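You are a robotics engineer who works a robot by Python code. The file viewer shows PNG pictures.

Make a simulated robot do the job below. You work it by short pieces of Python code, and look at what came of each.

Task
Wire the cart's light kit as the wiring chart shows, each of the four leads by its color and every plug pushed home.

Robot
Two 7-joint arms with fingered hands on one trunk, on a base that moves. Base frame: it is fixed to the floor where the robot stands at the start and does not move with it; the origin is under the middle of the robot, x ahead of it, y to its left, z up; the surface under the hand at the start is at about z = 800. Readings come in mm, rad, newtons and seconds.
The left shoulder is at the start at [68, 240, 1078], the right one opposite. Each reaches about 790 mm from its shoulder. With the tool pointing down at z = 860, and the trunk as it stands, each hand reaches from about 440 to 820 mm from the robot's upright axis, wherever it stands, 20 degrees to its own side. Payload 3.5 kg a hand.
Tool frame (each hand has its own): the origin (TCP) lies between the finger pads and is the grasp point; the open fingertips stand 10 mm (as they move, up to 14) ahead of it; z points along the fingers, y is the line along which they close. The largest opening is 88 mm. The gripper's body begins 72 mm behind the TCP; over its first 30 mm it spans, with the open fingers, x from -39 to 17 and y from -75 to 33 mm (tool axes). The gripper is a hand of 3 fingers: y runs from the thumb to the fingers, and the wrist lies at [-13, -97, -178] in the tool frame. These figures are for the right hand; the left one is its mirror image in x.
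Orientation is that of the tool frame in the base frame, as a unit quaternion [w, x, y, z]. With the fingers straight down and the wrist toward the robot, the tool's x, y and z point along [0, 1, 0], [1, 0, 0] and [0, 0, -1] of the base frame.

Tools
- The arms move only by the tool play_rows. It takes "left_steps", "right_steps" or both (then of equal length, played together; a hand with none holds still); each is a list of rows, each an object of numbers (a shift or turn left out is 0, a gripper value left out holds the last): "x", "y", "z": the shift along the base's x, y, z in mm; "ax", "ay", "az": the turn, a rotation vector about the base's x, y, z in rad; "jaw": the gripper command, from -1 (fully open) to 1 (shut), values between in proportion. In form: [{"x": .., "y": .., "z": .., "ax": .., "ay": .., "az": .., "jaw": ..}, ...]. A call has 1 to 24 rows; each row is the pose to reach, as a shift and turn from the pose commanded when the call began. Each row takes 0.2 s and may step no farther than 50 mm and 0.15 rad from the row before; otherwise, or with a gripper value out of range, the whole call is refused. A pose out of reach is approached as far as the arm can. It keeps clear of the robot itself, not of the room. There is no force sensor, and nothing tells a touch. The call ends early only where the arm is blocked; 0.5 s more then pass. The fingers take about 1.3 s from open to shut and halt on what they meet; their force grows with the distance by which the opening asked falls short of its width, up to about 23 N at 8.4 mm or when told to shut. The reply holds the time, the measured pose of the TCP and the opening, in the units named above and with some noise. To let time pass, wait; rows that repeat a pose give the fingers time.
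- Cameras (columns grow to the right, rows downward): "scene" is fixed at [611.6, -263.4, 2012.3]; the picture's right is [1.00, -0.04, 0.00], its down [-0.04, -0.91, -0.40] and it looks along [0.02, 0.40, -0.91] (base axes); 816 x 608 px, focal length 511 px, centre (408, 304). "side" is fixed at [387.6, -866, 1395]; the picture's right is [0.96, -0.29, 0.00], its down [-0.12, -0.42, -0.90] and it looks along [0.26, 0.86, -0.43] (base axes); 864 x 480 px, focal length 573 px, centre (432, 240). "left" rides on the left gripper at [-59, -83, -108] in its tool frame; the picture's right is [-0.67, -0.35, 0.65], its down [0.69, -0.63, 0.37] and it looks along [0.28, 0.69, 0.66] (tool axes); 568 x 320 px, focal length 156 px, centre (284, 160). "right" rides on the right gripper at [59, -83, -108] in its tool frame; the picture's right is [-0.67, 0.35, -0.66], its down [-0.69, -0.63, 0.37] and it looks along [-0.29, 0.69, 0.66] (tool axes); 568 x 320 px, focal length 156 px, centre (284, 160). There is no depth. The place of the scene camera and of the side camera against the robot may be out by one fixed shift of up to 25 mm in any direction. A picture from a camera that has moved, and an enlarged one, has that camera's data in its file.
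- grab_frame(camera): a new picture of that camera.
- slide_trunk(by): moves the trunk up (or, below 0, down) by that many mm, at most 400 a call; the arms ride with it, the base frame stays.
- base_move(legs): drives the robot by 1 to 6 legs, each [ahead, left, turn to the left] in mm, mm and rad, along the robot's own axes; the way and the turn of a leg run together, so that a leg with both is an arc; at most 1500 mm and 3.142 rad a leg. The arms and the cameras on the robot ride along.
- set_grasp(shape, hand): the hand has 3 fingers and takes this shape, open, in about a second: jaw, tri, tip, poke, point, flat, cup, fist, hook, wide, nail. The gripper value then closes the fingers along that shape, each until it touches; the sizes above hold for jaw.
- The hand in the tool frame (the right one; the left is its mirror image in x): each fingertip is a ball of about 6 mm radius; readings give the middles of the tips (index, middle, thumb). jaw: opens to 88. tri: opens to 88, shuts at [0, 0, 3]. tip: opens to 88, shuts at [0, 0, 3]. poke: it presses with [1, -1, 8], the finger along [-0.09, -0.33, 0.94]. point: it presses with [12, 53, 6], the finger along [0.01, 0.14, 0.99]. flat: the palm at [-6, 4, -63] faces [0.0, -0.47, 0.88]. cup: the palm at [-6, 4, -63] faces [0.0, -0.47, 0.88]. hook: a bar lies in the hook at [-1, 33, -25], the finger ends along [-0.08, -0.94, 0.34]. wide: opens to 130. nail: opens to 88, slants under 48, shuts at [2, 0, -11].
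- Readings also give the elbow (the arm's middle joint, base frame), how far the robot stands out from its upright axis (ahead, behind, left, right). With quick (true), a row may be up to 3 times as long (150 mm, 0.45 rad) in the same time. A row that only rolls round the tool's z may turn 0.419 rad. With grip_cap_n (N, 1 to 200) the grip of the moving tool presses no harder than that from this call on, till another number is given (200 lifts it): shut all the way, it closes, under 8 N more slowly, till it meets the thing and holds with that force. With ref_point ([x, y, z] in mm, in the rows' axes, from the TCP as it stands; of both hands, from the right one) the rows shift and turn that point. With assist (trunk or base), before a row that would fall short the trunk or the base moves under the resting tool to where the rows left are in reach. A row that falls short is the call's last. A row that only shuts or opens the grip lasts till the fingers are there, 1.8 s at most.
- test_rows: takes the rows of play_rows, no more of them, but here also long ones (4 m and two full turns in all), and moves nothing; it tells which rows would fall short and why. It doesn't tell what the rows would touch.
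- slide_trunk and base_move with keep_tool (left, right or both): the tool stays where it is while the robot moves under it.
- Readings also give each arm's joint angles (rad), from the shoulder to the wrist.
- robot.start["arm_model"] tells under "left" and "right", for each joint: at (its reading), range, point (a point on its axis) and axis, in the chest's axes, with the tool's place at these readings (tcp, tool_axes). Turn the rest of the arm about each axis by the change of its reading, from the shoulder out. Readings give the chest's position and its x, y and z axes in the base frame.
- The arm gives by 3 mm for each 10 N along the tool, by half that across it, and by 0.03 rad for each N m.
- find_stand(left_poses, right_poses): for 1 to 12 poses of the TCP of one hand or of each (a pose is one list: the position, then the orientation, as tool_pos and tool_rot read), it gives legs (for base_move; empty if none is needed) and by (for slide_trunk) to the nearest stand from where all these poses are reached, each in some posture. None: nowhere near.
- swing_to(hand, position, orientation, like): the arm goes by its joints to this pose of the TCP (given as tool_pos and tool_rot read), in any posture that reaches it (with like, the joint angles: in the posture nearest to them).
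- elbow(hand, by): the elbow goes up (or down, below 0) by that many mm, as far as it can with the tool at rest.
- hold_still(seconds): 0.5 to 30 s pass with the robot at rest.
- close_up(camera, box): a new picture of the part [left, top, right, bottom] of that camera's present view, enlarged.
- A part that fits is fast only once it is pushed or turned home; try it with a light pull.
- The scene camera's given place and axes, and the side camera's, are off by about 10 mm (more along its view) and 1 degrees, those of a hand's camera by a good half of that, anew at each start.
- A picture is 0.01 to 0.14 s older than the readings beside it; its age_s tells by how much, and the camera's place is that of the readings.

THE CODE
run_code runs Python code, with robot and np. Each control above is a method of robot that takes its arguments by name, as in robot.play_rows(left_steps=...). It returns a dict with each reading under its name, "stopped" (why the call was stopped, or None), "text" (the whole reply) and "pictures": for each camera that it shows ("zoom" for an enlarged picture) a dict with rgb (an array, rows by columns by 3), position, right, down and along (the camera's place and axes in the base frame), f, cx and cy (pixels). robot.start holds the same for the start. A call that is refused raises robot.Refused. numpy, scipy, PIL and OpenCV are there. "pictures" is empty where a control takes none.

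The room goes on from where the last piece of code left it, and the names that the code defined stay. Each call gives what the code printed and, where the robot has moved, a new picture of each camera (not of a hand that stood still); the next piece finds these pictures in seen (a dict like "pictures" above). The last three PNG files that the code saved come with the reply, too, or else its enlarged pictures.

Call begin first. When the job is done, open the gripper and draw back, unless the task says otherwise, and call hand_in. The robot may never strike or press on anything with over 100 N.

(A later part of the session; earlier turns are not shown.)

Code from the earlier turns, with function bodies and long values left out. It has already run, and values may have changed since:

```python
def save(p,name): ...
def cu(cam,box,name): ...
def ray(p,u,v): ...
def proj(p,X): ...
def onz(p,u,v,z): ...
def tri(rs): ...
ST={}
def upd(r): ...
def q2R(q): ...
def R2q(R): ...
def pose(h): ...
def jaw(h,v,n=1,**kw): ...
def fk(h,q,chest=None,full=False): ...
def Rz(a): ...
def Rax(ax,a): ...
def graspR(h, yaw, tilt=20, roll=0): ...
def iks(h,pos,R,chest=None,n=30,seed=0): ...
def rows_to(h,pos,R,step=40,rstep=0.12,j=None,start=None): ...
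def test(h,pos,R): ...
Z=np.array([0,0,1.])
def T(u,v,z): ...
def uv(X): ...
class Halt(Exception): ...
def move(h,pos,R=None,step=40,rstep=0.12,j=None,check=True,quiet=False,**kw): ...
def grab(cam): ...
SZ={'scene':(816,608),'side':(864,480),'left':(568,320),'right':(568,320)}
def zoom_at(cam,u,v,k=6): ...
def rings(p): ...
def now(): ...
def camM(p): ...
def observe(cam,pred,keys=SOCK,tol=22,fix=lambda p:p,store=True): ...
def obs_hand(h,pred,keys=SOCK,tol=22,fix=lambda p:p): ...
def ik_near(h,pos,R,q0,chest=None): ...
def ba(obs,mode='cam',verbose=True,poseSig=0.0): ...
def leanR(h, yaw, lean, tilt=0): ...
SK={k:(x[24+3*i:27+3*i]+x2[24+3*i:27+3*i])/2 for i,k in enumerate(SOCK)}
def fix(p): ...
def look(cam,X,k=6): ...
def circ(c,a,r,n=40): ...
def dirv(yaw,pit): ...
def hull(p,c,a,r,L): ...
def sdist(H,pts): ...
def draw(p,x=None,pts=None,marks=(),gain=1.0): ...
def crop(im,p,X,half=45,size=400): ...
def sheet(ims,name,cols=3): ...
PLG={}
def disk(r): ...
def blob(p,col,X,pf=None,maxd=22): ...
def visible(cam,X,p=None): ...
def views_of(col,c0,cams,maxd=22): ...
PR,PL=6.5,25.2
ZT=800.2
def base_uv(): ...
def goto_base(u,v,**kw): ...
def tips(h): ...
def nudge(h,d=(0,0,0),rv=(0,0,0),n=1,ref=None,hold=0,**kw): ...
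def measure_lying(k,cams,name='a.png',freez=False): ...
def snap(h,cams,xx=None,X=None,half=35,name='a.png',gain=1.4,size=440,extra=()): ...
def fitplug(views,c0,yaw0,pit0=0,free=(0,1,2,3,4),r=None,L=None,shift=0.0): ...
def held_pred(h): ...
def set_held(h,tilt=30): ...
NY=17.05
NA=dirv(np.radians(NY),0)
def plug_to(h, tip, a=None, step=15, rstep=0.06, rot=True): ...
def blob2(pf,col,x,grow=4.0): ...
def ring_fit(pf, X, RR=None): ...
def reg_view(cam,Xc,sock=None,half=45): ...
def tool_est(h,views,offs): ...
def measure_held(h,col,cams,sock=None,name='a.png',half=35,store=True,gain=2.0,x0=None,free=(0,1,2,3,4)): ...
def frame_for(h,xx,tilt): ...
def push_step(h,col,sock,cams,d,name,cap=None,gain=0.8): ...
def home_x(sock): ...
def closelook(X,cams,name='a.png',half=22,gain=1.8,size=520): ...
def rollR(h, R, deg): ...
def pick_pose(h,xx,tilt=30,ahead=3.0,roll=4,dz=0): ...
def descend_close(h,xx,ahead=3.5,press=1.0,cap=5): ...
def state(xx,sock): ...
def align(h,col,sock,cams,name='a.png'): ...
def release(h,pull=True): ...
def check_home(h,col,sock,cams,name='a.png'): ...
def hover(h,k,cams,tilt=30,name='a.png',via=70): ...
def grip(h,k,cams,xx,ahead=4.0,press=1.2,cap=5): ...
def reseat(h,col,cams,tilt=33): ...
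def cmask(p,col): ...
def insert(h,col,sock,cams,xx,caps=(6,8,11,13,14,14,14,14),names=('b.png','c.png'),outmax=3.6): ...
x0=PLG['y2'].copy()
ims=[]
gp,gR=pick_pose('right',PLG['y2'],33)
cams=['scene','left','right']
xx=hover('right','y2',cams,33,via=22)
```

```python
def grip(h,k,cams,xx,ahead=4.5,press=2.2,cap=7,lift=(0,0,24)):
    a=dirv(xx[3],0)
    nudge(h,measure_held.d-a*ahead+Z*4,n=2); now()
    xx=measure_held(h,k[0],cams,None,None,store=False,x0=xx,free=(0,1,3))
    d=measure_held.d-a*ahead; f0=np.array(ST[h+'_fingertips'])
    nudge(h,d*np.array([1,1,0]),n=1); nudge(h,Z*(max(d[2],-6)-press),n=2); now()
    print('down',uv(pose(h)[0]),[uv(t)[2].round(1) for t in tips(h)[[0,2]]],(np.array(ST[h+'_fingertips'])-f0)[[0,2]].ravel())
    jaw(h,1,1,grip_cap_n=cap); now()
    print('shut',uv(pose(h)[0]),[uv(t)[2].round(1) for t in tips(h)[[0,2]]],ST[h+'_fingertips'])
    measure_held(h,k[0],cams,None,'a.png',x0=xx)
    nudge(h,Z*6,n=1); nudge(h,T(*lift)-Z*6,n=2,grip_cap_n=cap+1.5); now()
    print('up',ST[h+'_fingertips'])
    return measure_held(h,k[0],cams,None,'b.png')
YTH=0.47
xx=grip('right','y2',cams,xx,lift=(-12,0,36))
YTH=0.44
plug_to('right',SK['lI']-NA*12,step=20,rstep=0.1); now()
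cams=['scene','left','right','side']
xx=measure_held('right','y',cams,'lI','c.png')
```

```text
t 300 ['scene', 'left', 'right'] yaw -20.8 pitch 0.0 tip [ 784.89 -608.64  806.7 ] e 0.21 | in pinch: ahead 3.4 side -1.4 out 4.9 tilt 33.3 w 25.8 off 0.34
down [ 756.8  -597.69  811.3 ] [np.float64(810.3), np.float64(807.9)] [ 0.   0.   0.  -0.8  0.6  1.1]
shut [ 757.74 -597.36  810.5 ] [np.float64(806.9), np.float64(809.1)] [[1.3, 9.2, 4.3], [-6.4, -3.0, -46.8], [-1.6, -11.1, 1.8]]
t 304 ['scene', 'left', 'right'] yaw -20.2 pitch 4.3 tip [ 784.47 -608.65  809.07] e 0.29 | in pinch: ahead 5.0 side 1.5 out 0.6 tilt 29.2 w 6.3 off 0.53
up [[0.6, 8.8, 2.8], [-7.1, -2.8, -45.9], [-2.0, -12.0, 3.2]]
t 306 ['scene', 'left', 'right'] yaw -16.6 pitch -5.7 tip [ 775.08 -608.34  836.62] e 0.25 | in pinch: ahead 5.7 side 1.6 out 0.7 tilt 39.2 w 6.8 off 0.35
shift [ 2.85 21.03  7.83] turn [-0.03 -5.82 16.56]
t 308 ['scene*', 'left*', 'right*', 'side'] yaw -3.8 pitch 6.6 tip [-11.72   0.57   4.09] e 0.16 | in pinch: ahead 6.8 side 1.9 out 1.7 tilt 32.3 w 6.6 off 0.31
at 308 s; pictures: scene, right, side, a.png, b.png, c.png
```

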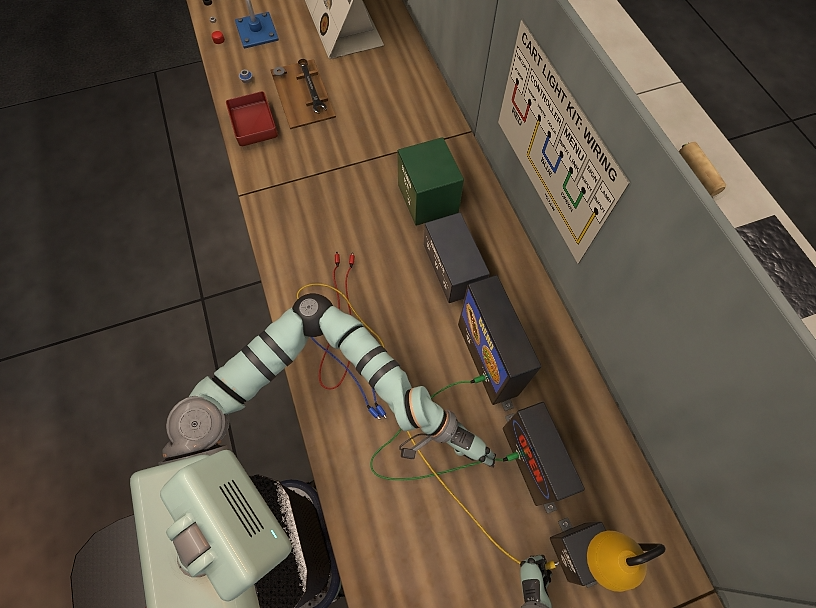

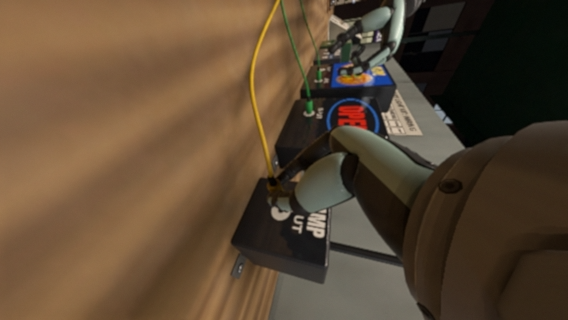

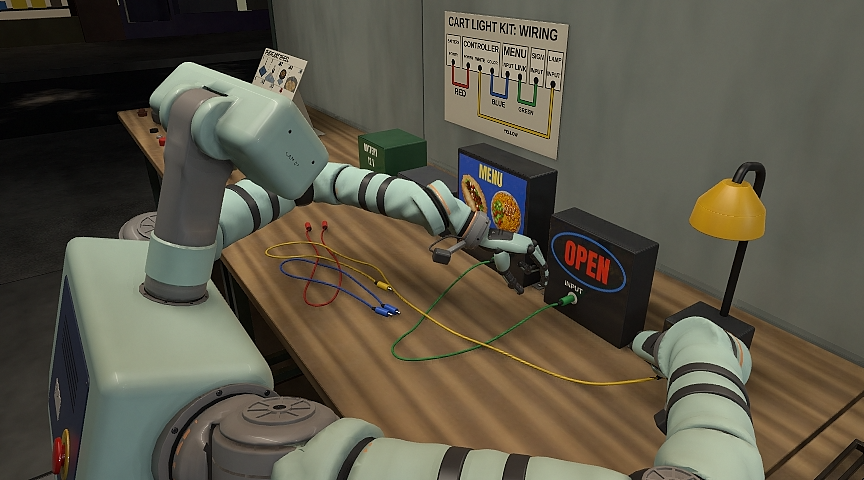

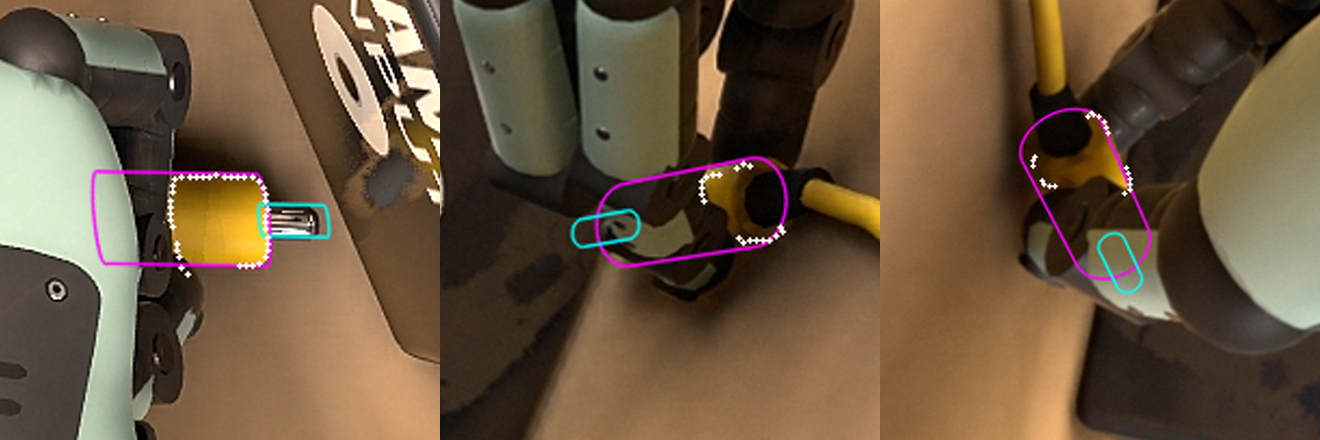

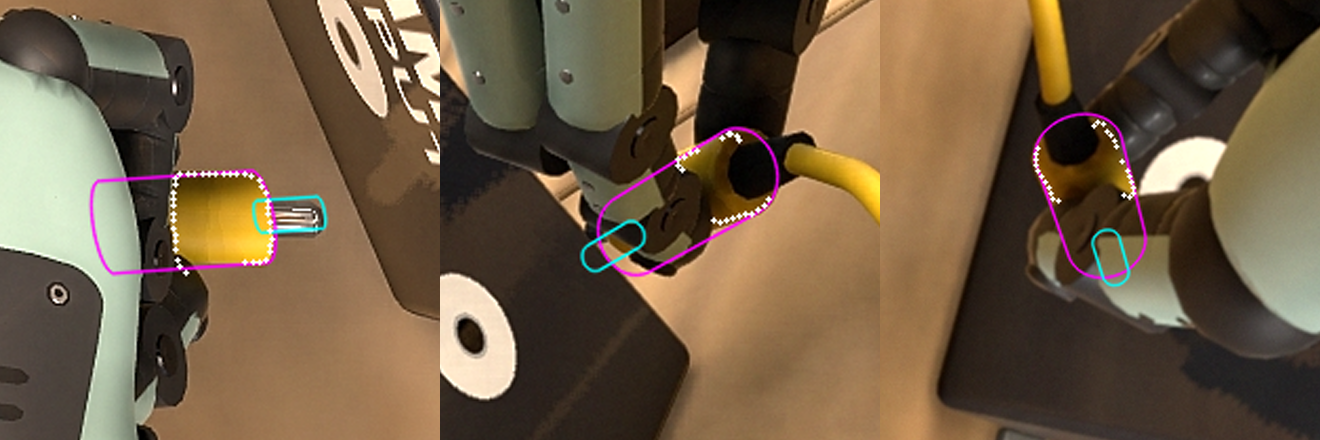

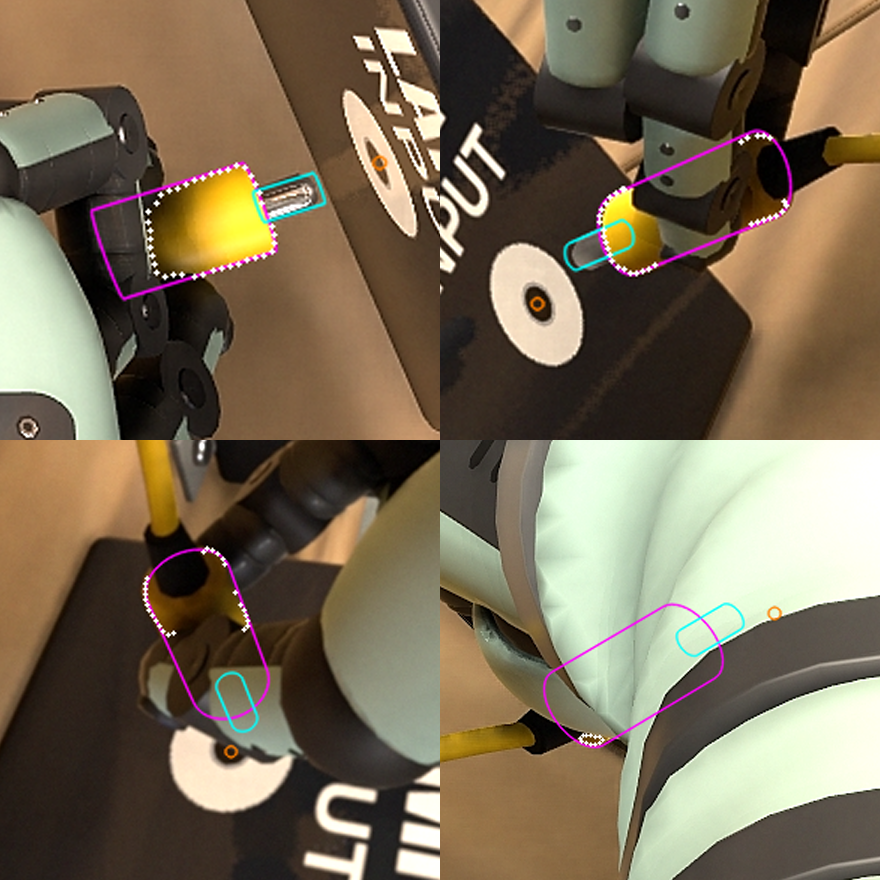

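```python
def align(h,col,sock,cams,name='a.png'):
    plug_to(h,SK[sock]-NA*3.0); now()
    for it in range(3):
        xx=measure_held(h,col,cams,sock,name); dep,lat,ang,out=state(xx,sock)
        if np.linalg.norm(lat)<1.5 and ang<4: return xx,True
        if it==2 or out>3.5 or ang>12: break
        plug_to(h,SK[sock]-NA*2.5,rot=ang>2.5); now()
    return xx,False
def insert(h,col,sock,cams,xx,caps=(9,11,13,14,14,14,14,14),names=('b.png','c.png'),outmax=3.6):
    dep,lat,ang,out=state(xx,sock)
    for i,cap in enumerate(caps):
        e=xx[:3]-SK[sock]; lc=e-NA*(e@NA)
        if i==0 and dep<0:
            rows=[dict(zip('xyz',map(float,d))) for d in (-lat+NA*max(0,-dep-1.2),-lat+NA*(1-dep),-lat+NA*(4.0-dep)+Z*0.2)]
            upd(robot.play_rows(**{h+'_steps':rows},grip_cap_n=cap))
        else:
            nudge(h,NA*min(3.2,max(1.6,10.0-dep))-0.8*lc*(dep<8)+Z*0.2*(dep<8),n=2,grip_cap_n=cap)
        now()
        xx=measure_held(h,col,cams,sock,names[0] if i==0 else names[1]); old=dep
        dep,lat,ang,out=state(xx,sock)
        if dep>8.4 and dep-old<0.7: return xx,True
        if ang>9 or out>outmax or np.linalg.norm(lat)>2.2: print('HALT'); return xx,False
    return xx,False
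cams=['scene','left','right']
xx,ok=align('right','y','lI',cams)
if ok: xx,ok=insert('right','y','lI',cams,xx)
print(ok,ST['right_fingertips'])
```

```text
shift [ 8.72 -0.56 -4.09] turn [0.03 6.62 3.75]
t 309 ['scene*', 'left*', 'right*'] yaw -3.4 pitch -0.0 tip [-2.67 -2.13 -0.92] e 0.13 | in pinch: ahead 5.9 side 1.3 out 1.1 tilt 32.1 w 7.9 off 0.15
shift [0.17 2.14 0.92] turn [-0.   -0.03  3.44]
t 311 ['scene*', 'left*', 'right*'] yaw 2.2 pitch 0.2 tip [-3.17 -0.32  0.64] e 0.15 | in pinch: ahead 6.4 side 1.0 out 1.8 tilt 32.0 w 6.9 off 0.15
t 312 ['scene*', 'left*', 'right*'] yaw -0.2 pitch 1.2 tip [ 1.43 -0.23 -0.27] e 0.17 | in pinch: ahead 5.8 side 0.7 out 2.2 tilt 30.8 w 6.8 off 0.32
t 314 ['scene*', 'left*', 'right*'] yaw -0.7 pitch 0.2 tip [ 3.66 -0.18 -0.16] e 0.17 | in pinch: ahead 4.0 side 1.1 out 2.7 tilt 31.8 w 5.1 off 0.26
t 315 ['scene*', 'left*', 'right'] yaw 6.3 pitch 7.0 tip [3.64 0.14 1.08] e 0.21 | in pinch: ahead 2.4 side 1.3 out 4.1 tilt 25.6 w 6.1 off 0.67
HALT
False [[8.5, 6.7, 4.0], [-6.8, -2.2, -48.7], [0.1, -11.3, 2.0]]
at 315 s; pictures: scene, right, side, a.png, b.png, c.png
```

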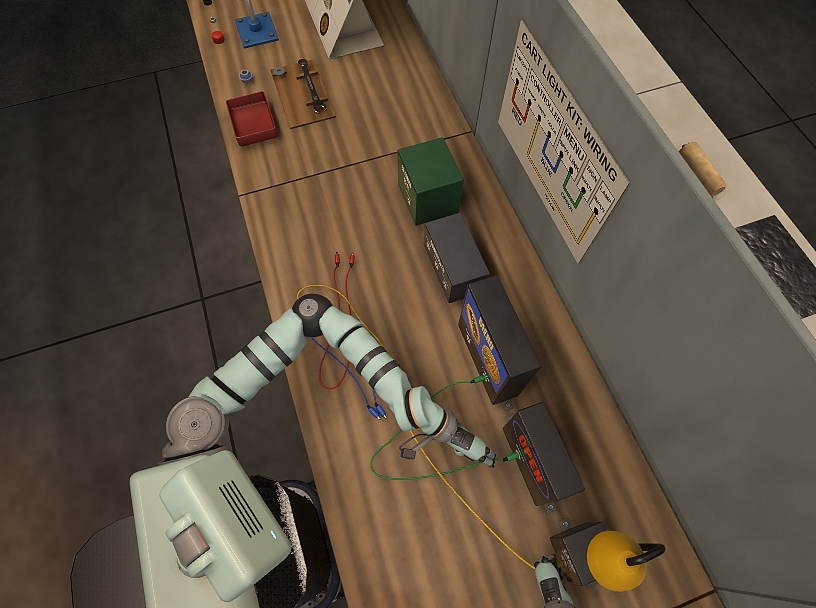

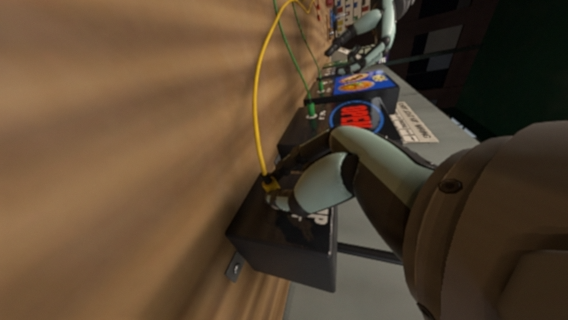

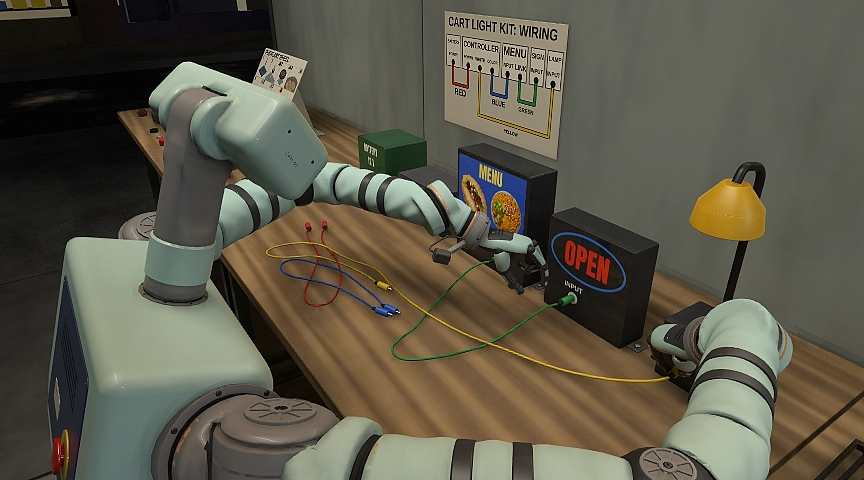

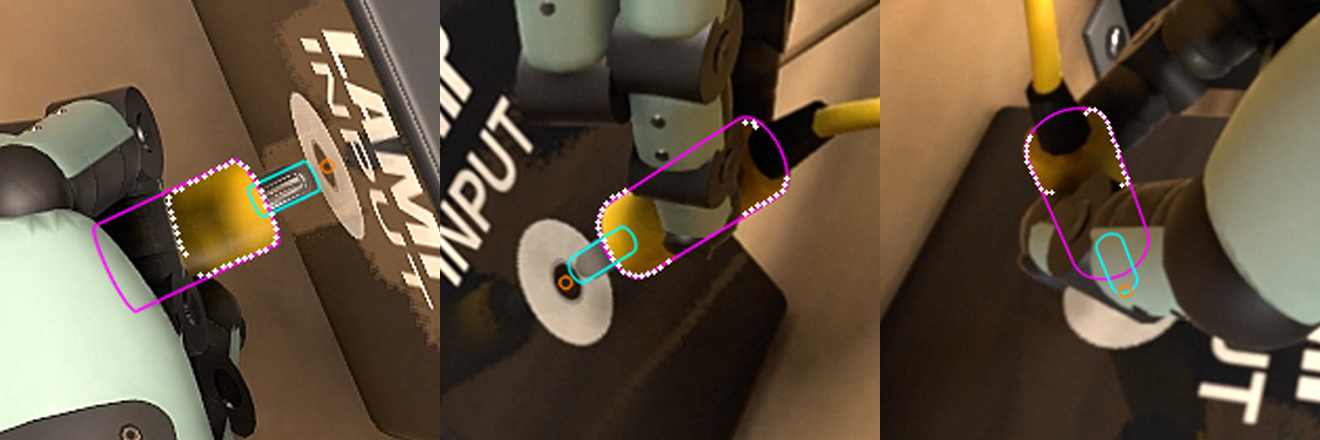

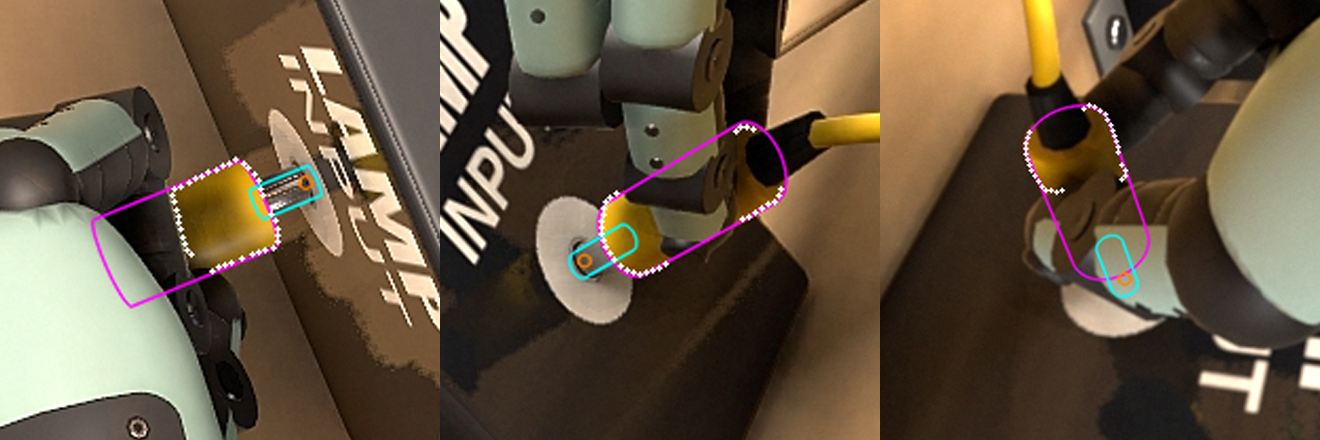

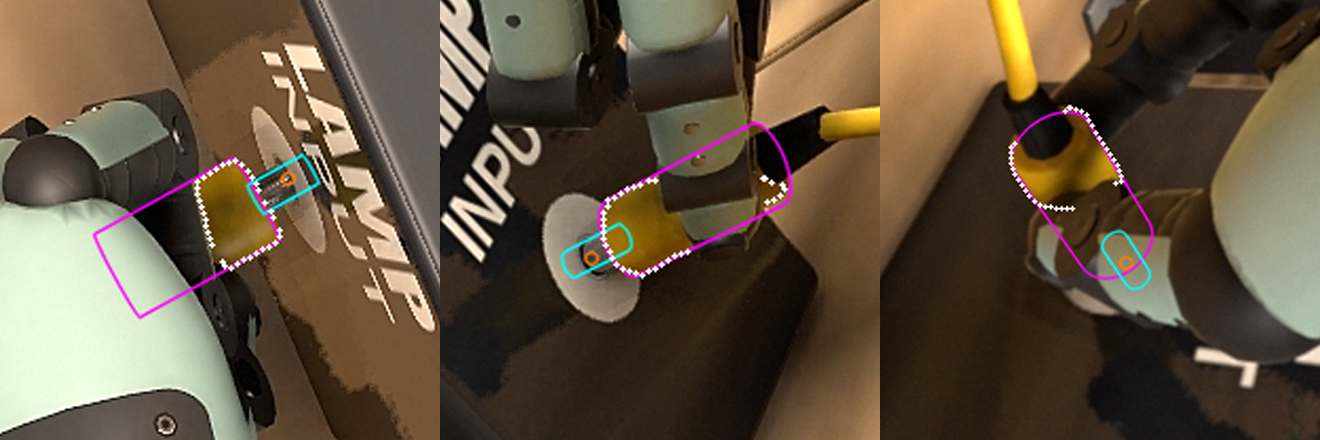

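```python
nudge('right',-NA*3.5,n=1); jaw('right',0.42,2); now()
print(ST['right_fingertips'])
x0=xx.copy()
xx=measure_held('right','y',cams,'lI','a.png',store=False,x0=x0)
```

```text
[[-0.4, 18.8, 3.3], [-6.4, -2.9, -40.2], [-0.2, -18.7, 2.1]]
t 318 ['scene*', 'left*', 'right*'] yaw -0.5 pitch 2.1 tip [ 3.45 -0.14 -0.53] e 0.21 | in pinch: ahead 7.1 side -0.9 out 1.7 tilt 29.8 w 26.8 off 1.42
at 318 s; pictures: scene, right, side, a.png
```

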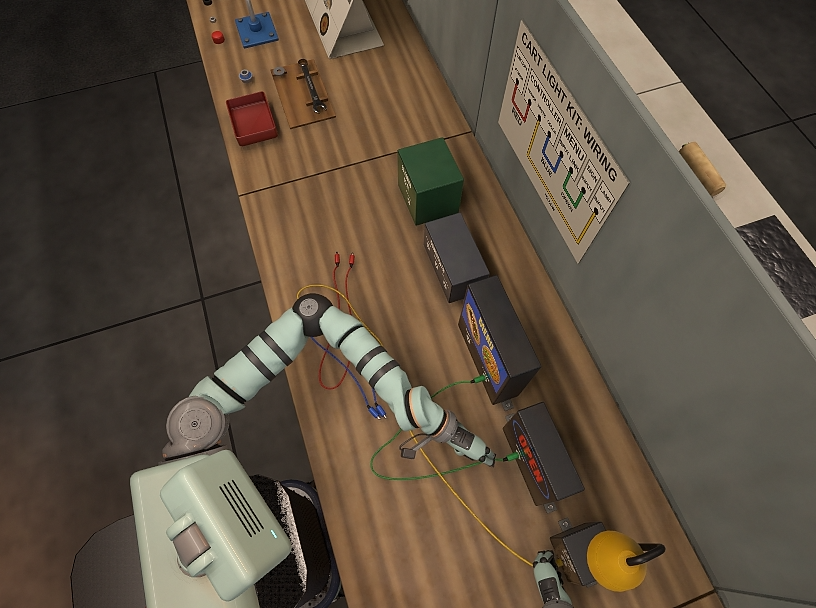

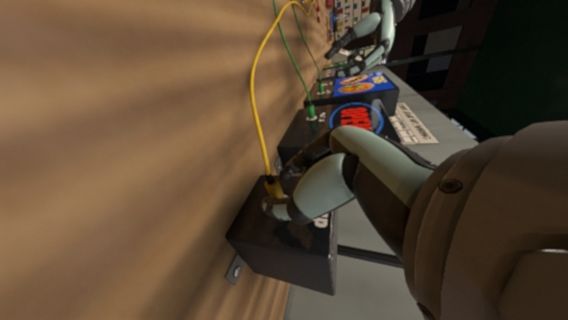

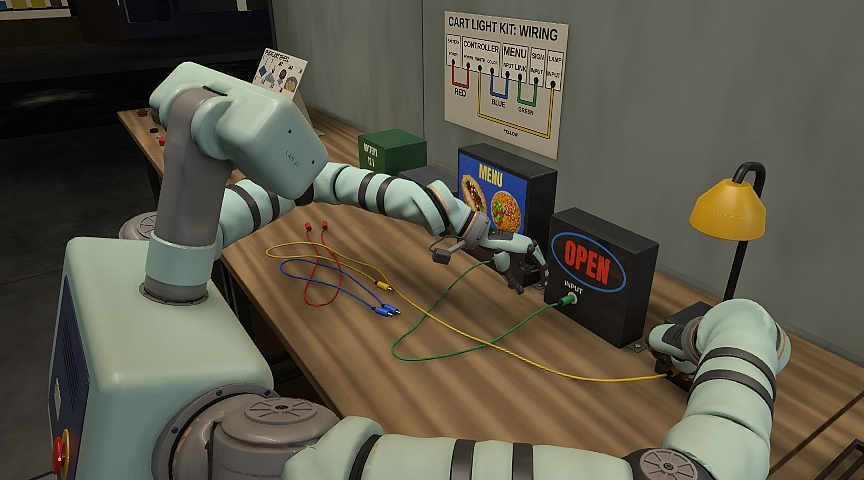

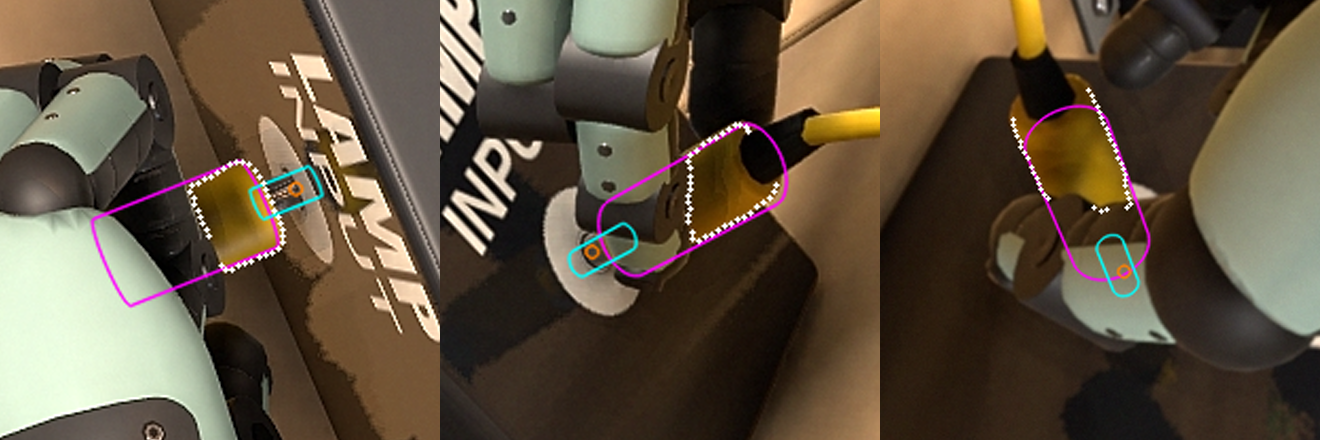

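```python
def reg_view(cam,Xc,sock=None,half=45):
    p=dict(grab(cam)); p['cam']=cam
    if not visible(cam,Xc,p): return None
    pf=fix(p); u,v=proj(pf,Xc); d=(Xc-pf['position'])@pf['along']
    k=float(np.clip(SZ[cam][1]/(2*half*pf['f']/d*np.linalg.norm(Xc-pf['position'])/d),1.5,6))
    z=fix(zoom_at(cam,u,v,k)); z['reg']=None
    if sock is not None:
        r=ring_fit(z,SK[sock]); sh=None
        if r is not None and r[3]<0.3 and (r[1]>=45 or (r[1]>=28 and np.linalg.norm(r[0])<1.5)):
            sh=r[0]; z['reg']=r
            if cam in('scene','side') and r[1]>=60: REGC[(cam,sock)]=sh
        if (cam,sock) in REGC: sh=REGC[(cam,sock)]
        if sh is not None: z['position']=z['position']-z['right']*sh[0]-z['down']*sh[1]
    return z
REGC={}
def regrip(h,col,sock,cams,xx,ahead=4.0,out=-0.8,cap=10):
    for it in range(2):
        xx=measure_held(h,col,cams,sock,'a.png',store=False,x0=xx)
        a=dirv(xx[3],xx[4]); d=measure_held.d-a*ahead-measure_held.dn*out
        print('  regrip shift',uv(d))
        if np.linalg.norm(d)>9: raise Halt('far')
        if np.linalg.norm(d)<0.8: break
        nudge(h,d if it==0 else d*0.6,n=1); now()
    jaw(h,1,1,grip_cap_n=cap); now()
    return measure_held(h,col,cams,sock,'b.png',x0=xx)
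xx=regrip('right','y','lI',cams,xx); print(ST['right_fingertips'])
dep,lat,ang,out=state(xx,'lI')
if out<1.5 and ang<7:
    xx,ok=insert('right','y','lI',cams,xx,caps=(12,13,14,14,14,14),names=('c.png','c.png')); print(ok,ST['right_fingertips'])
```

```text
t 318 ['scene*', 'left*', 'right'] yaw 2.4 pitch 1.1 tip [ 4.19  0.27 -1.05] e 0.18 | in pinch: ahead 4.8 side 0.7 out 2.9 tilt 31.1 w 26.8 off 0.57
  regrip shift [ 0.79  1.07 -3.59]
t 319 ['scene*', 'left*', 'right'] yaw 0.6 pitch 1.7 tip [ 4.21 -0.16 -0.76] e 0.19 | in pinch: ahead 4.2 side 0.5 out -0.2 tilt 30.4 w 26.8 off 0.7
  regrip shift [ 0.21  0.69 -0.5 ]
t 322 ['scene*', 'left*', 'right'] yaw -0.4 pitch 2.4 tip [ 4.38 -0.35 -0.32] e 0.18 | in pinch: ahead 3.4 side 0.6 out -0.0 tilt 29.5 w 9.9 off 0.28
[[0.6, 7.7, 2.5], [-7.7, -2.3, -47.7], [0.1, -11.8, 1.8]]
t 323 ['scene*', 'left*', 'right'] yaw 0.0 pitch -1.5 tip [ 4.63 -0.19 -1.12] e 0.15 | in pinch: ahead 3.3 side 0.5 out 0.8 tilt 33.5 w 10.0 off 0.31
t 324 ['scene*', 'left*', 'right'] yaw -0.7 pitch 1.2 tip [3.96 0.   0.83] e 0.16 | in pinch: ahead 0.3 side 1.3 out 0.6 tilt 30.7 w 10.1 off 0.67
t 326 ['scene', 'left', 'right'] yaw -3.8 pitch -1.4 tip [ 5.86 -0.44 -1.13] e 0.17 | in pinch: ahead -0.9 side 0.1 out 0.3 tilt 32.7 w 9.9 off 0.75
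t 327 ['scene', 'left', 'right'] yaw 3.8 pitch 1.2 tip [8.89 0.41 0.5 ] e 0.20 | in pinch: ahead -2.9 side 1.3 out 1.1 tilt 31.0 w 9.2 off 0.53
t 329 ['scene', 'left', 'right'] yaw 3.4 pitch -1.5 tip [10.27  0.22 -0.36] e 0.23 | in pinch: ahead -3.3 side 1.0 out 0.8 tilt 33.8 w 9.4 off 1.13
t 330 ['scene', 'left', 'right'] yaw 2.8 pitch -1.6 tip [10.39 -0.04 -0.35] e 0.26 | in pinch: ahead -3.5 side 0.8 out 0.7 tilt 33.7 w 9.4 off 1.34
True [[1.4, 6.8, 3.5], [-6.6, -2.4, -50.0], [5.2, -12.2, 2.4]]
at 330 s; pictures: scene, right, side, a.png, b.png, c.png
```

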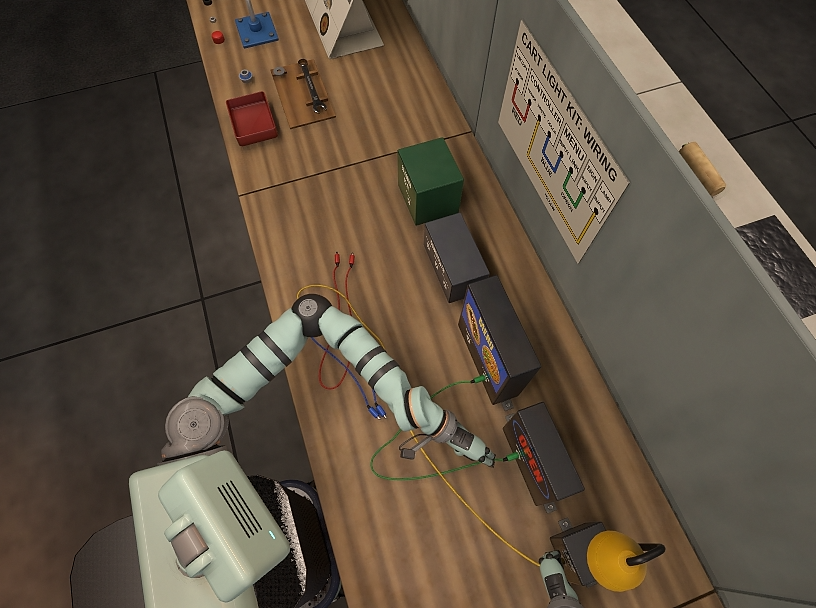

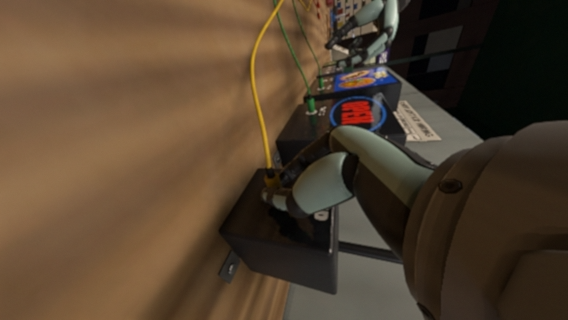

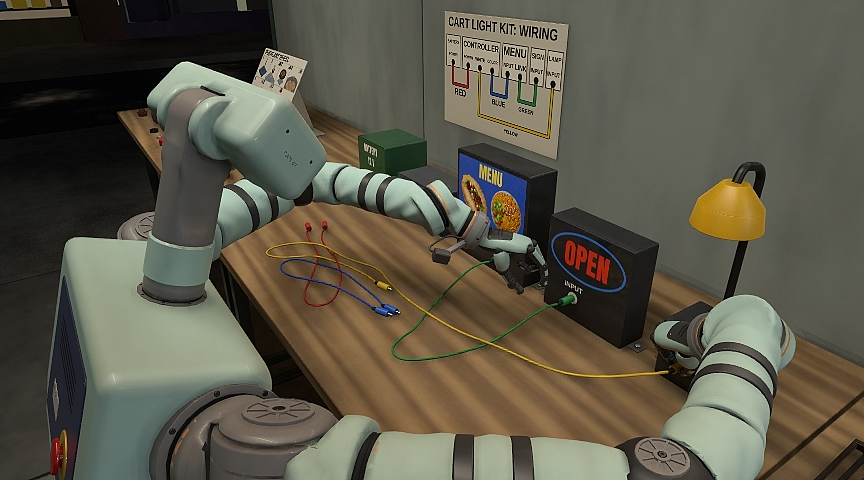

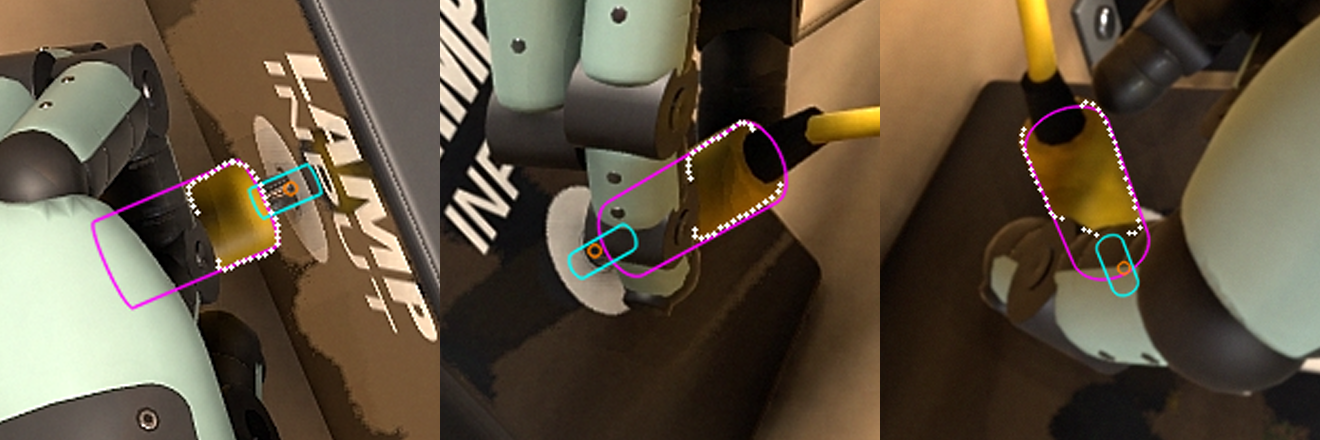

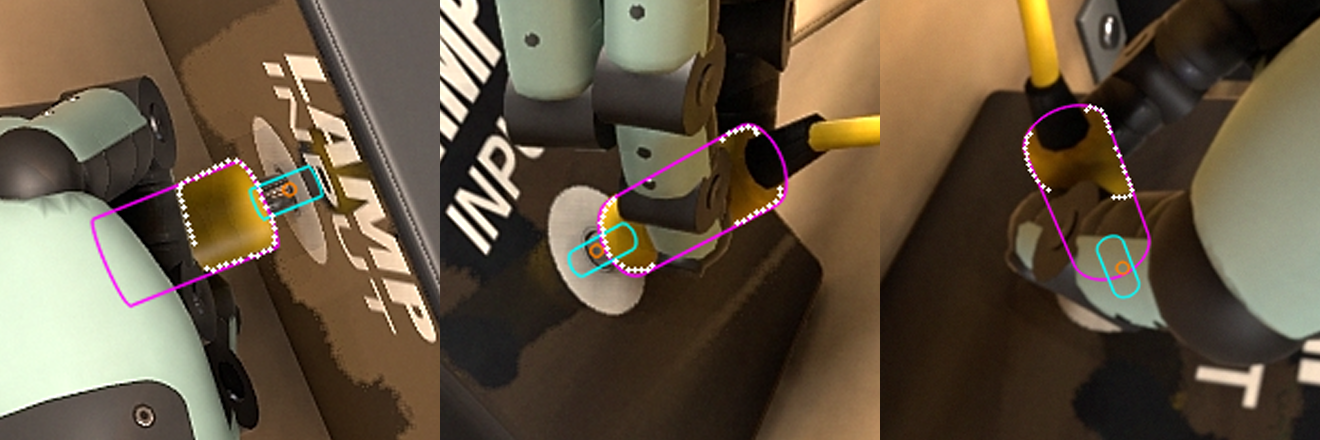

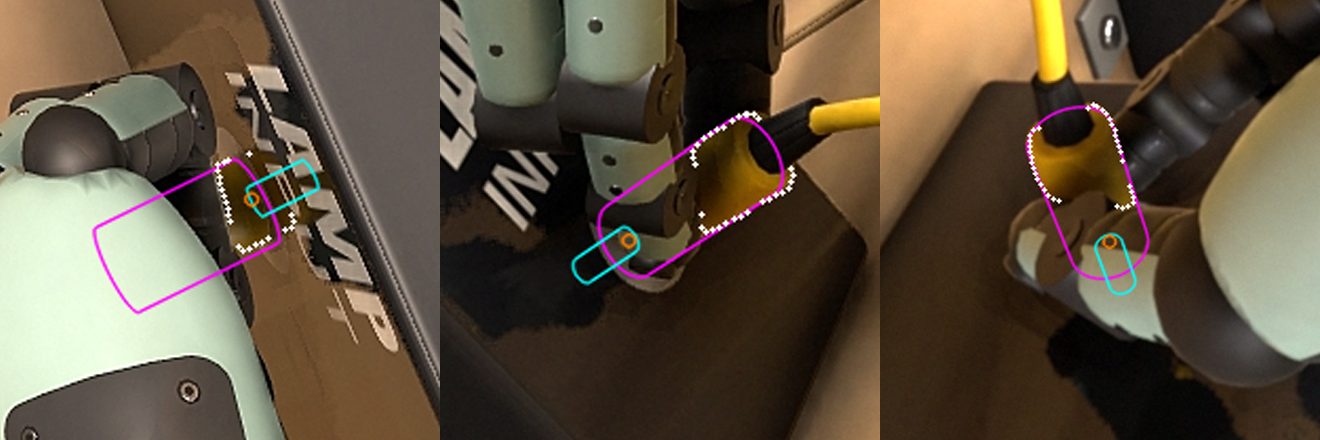

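```python
nudge('right',-NA*3,n=1)
release('right'); YTH=0.48
check_home('right','y','lI',['scene','left','side'])
```

```text
t 336 ['scene*', 'left*', 'side'] yaw 0.3 pitch -0.4 tip [ 9.38 -0.49 -0.31] e 0.18 | in pinch: ahead 71.8 side -6.8 out 50.3 tilt 32.6 w 32.0 off 0.51
lI barrel centre from ring [-13.22  -0.5   -0.13]
at 336 s; pictures: scene, right, side, a.png
```

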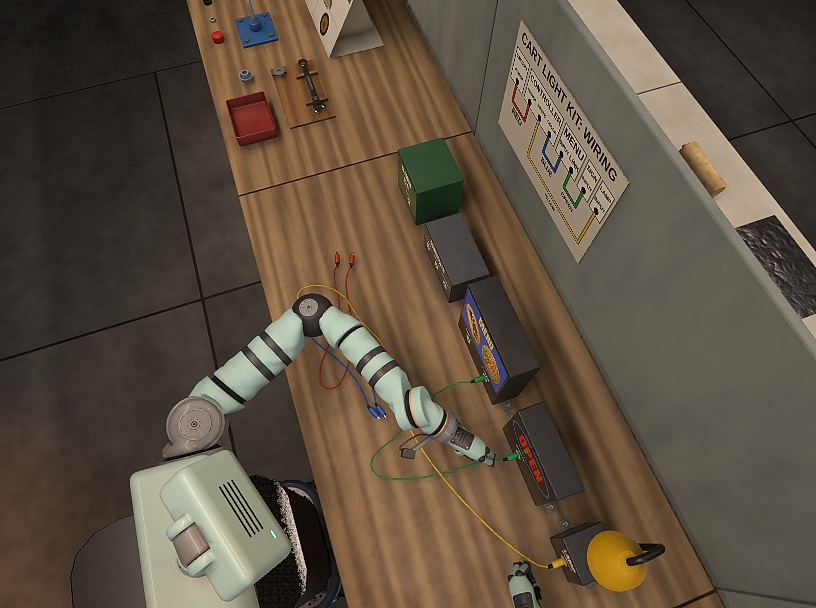

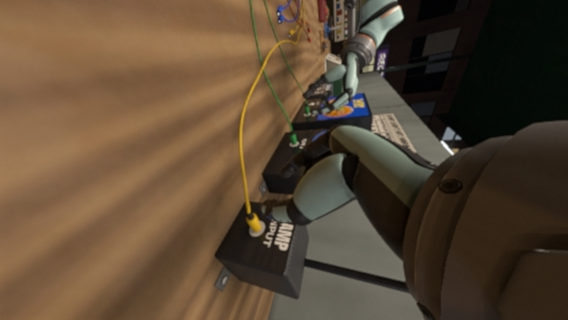

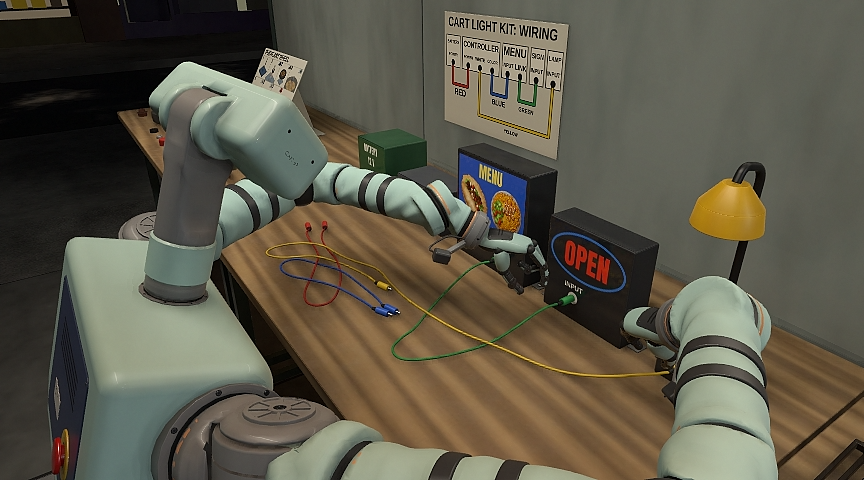

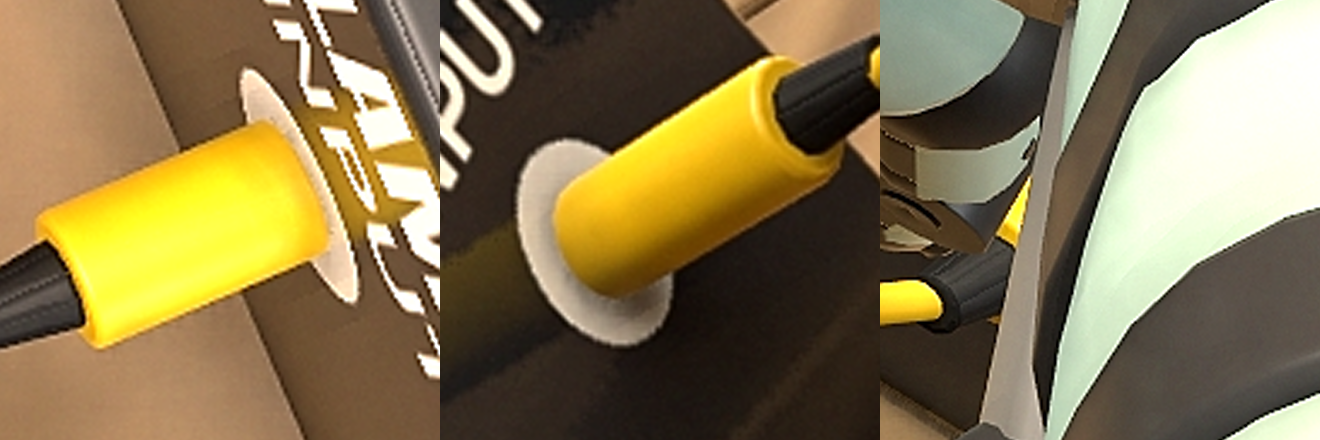

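```python
move('right',T(630,-640,930),graspR('right',17.3-45,25))
move('left',T(690,-300,950),leanR('left',-35,15))
move('left',T(680,-60,960),leanR('left',-20,5))
goto_base(55,40); now()
a=cu('scene',[285,240,425,430],'a.png')
b=cu('scene',[350,345,418,396],'b.png')
```

```text
right at uv [ 628.43 -639.93  929.2 ] err [-1.57  0.07 -0.8 ] ang 0.4 w 32.0
left at uv [ 688.79 -300.21  951.4 ] err [-1.21 -0.21  1.4 ] ang 0.4 w 27.5
left at uv [680.85 -59.35 961.8 ] err [0.85 0.65 1.8 ] ang 0.6 w 27.5
base (array([55.68, 56.71]), 0.278) None
at 344 s; pictures: scene, right, left, side, a.png, b.png
```

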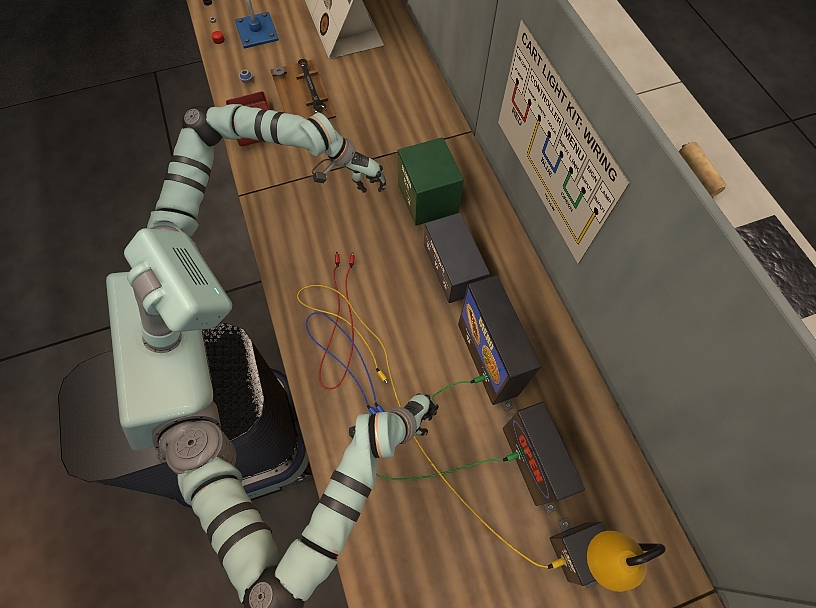

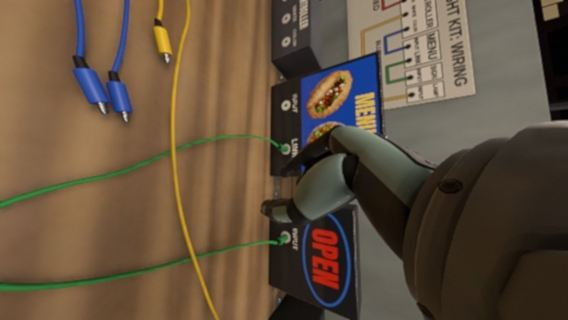

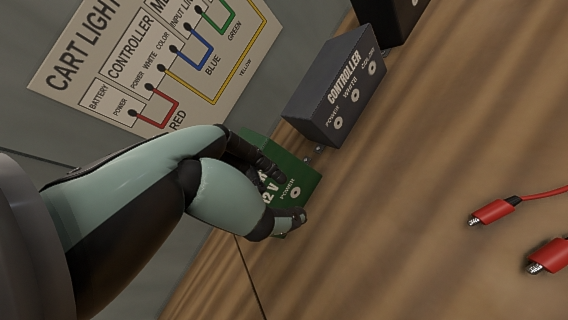

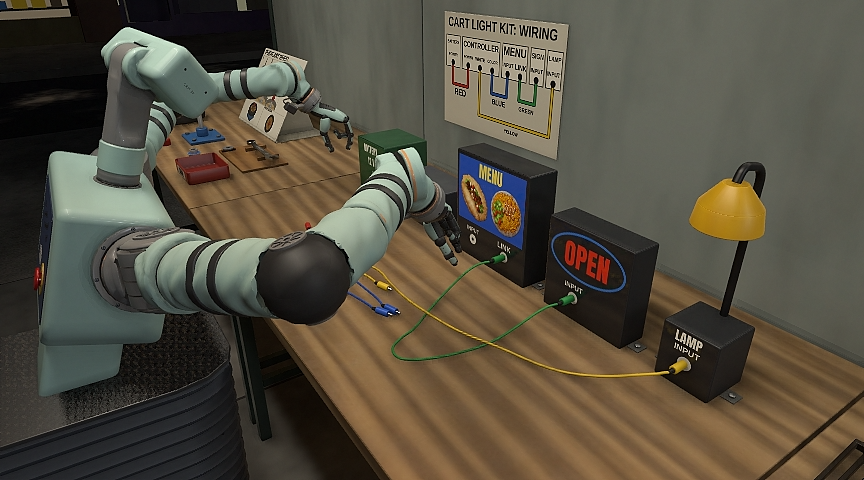

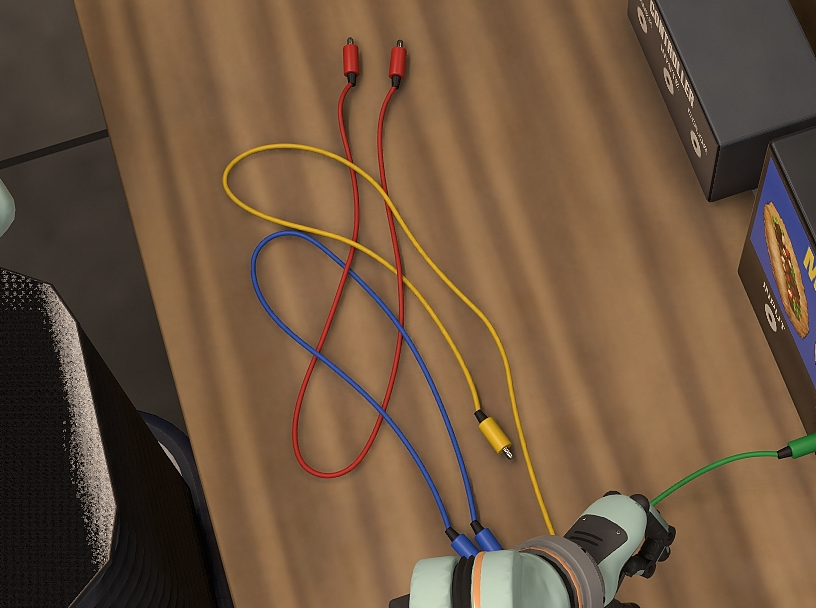

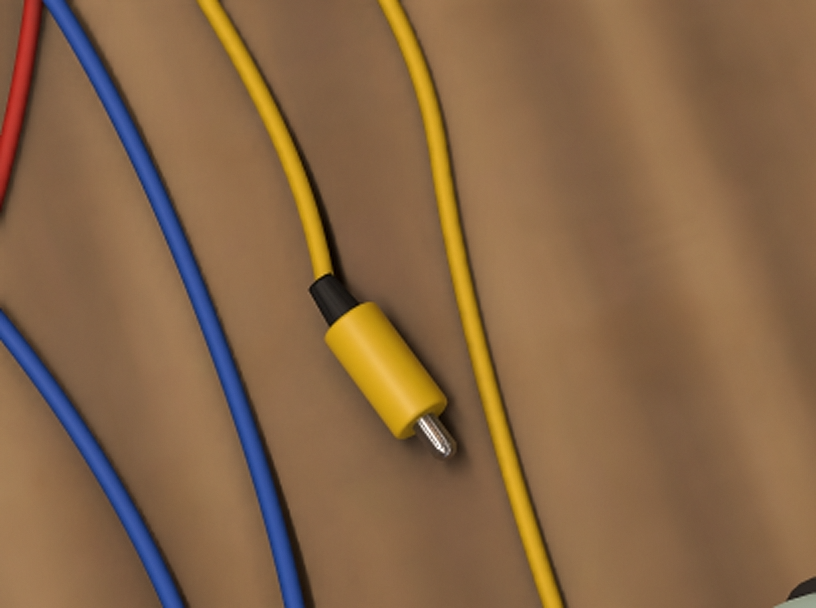

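```python
goto_base(55,170)
move('left',T(700,365,885),leanR('left',-45,25)); print(ST['left_joint angles'])
YTH=0.52
PLG['y1'][3]=np.radians(17.3-72)
def hover(h,k,cams,tilt=30,name='a.png',via=70,j=0.4,side=0):
    gp,gR=pick_pose(h,PLG[k],tilt); gp=gp+gR[:,1]*side
    jaw(h,j,1)
    move(h,gp+Z*via,gR,quiet=True)
    move(h,gp+Z*13,gR,step=20,quiet=True); now(); print(ST[h+'_joint angles'])
    x0=PLG[k].copy(); x0[2]=ZT+PR
    return measure_held(h,k[0],cams,None,name,store=False,x0=x0,free=(0,1,3))
gp,gR=pick_pose('right',PLG['y1'],30)
print(test('right',gp+Z*70,gR))
Ri=graspR('right',NY,30); print(test('right',SK['cW']-NA*25,Ri))
cams=['scene','side','right']
xx=hover('right','y1',cams,30,j=0.52,side=-1.5)
```

```text
base (array([ 52.42, 176.71]), 0.304) None
left at uv [701.95 365.18 883.7 ] err [ 1.95  0.18 -1.3 ] ang 0.3 w 27.5
[1.515, 1.435, -1.124, 1.806, 1.887, -0.49, -0.007]
every row is in reach
right fingertips at the last pose, as now bent (base frame): [[587.0, 102.0, 879.0], [556.0, 97.0, 919.0], [551.0, 76.0, 878.0]]
every row is in reach
right fingertips at the last pose, as now bent (base frame): [[689.0, 376.0, 842.0], [682.0, 347.0, 883.0], [702.0, 334.0, 843.0]]
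[1.749, 1.489, -1.484, 2.468, 1.196, -1.716, 1.611]
t 353 ['scene', 'side', 'right'] yaw -72.5 pitch 0.0 tip [ 575.88 -109.33  806.7 ] e 0.15 | in pinch: ahead 2.1 side -0.5 out 12.9 tilt 30.1 w 22.0 off 0.85
at 353 s; pictures: scene, right, left, side, a.png
```

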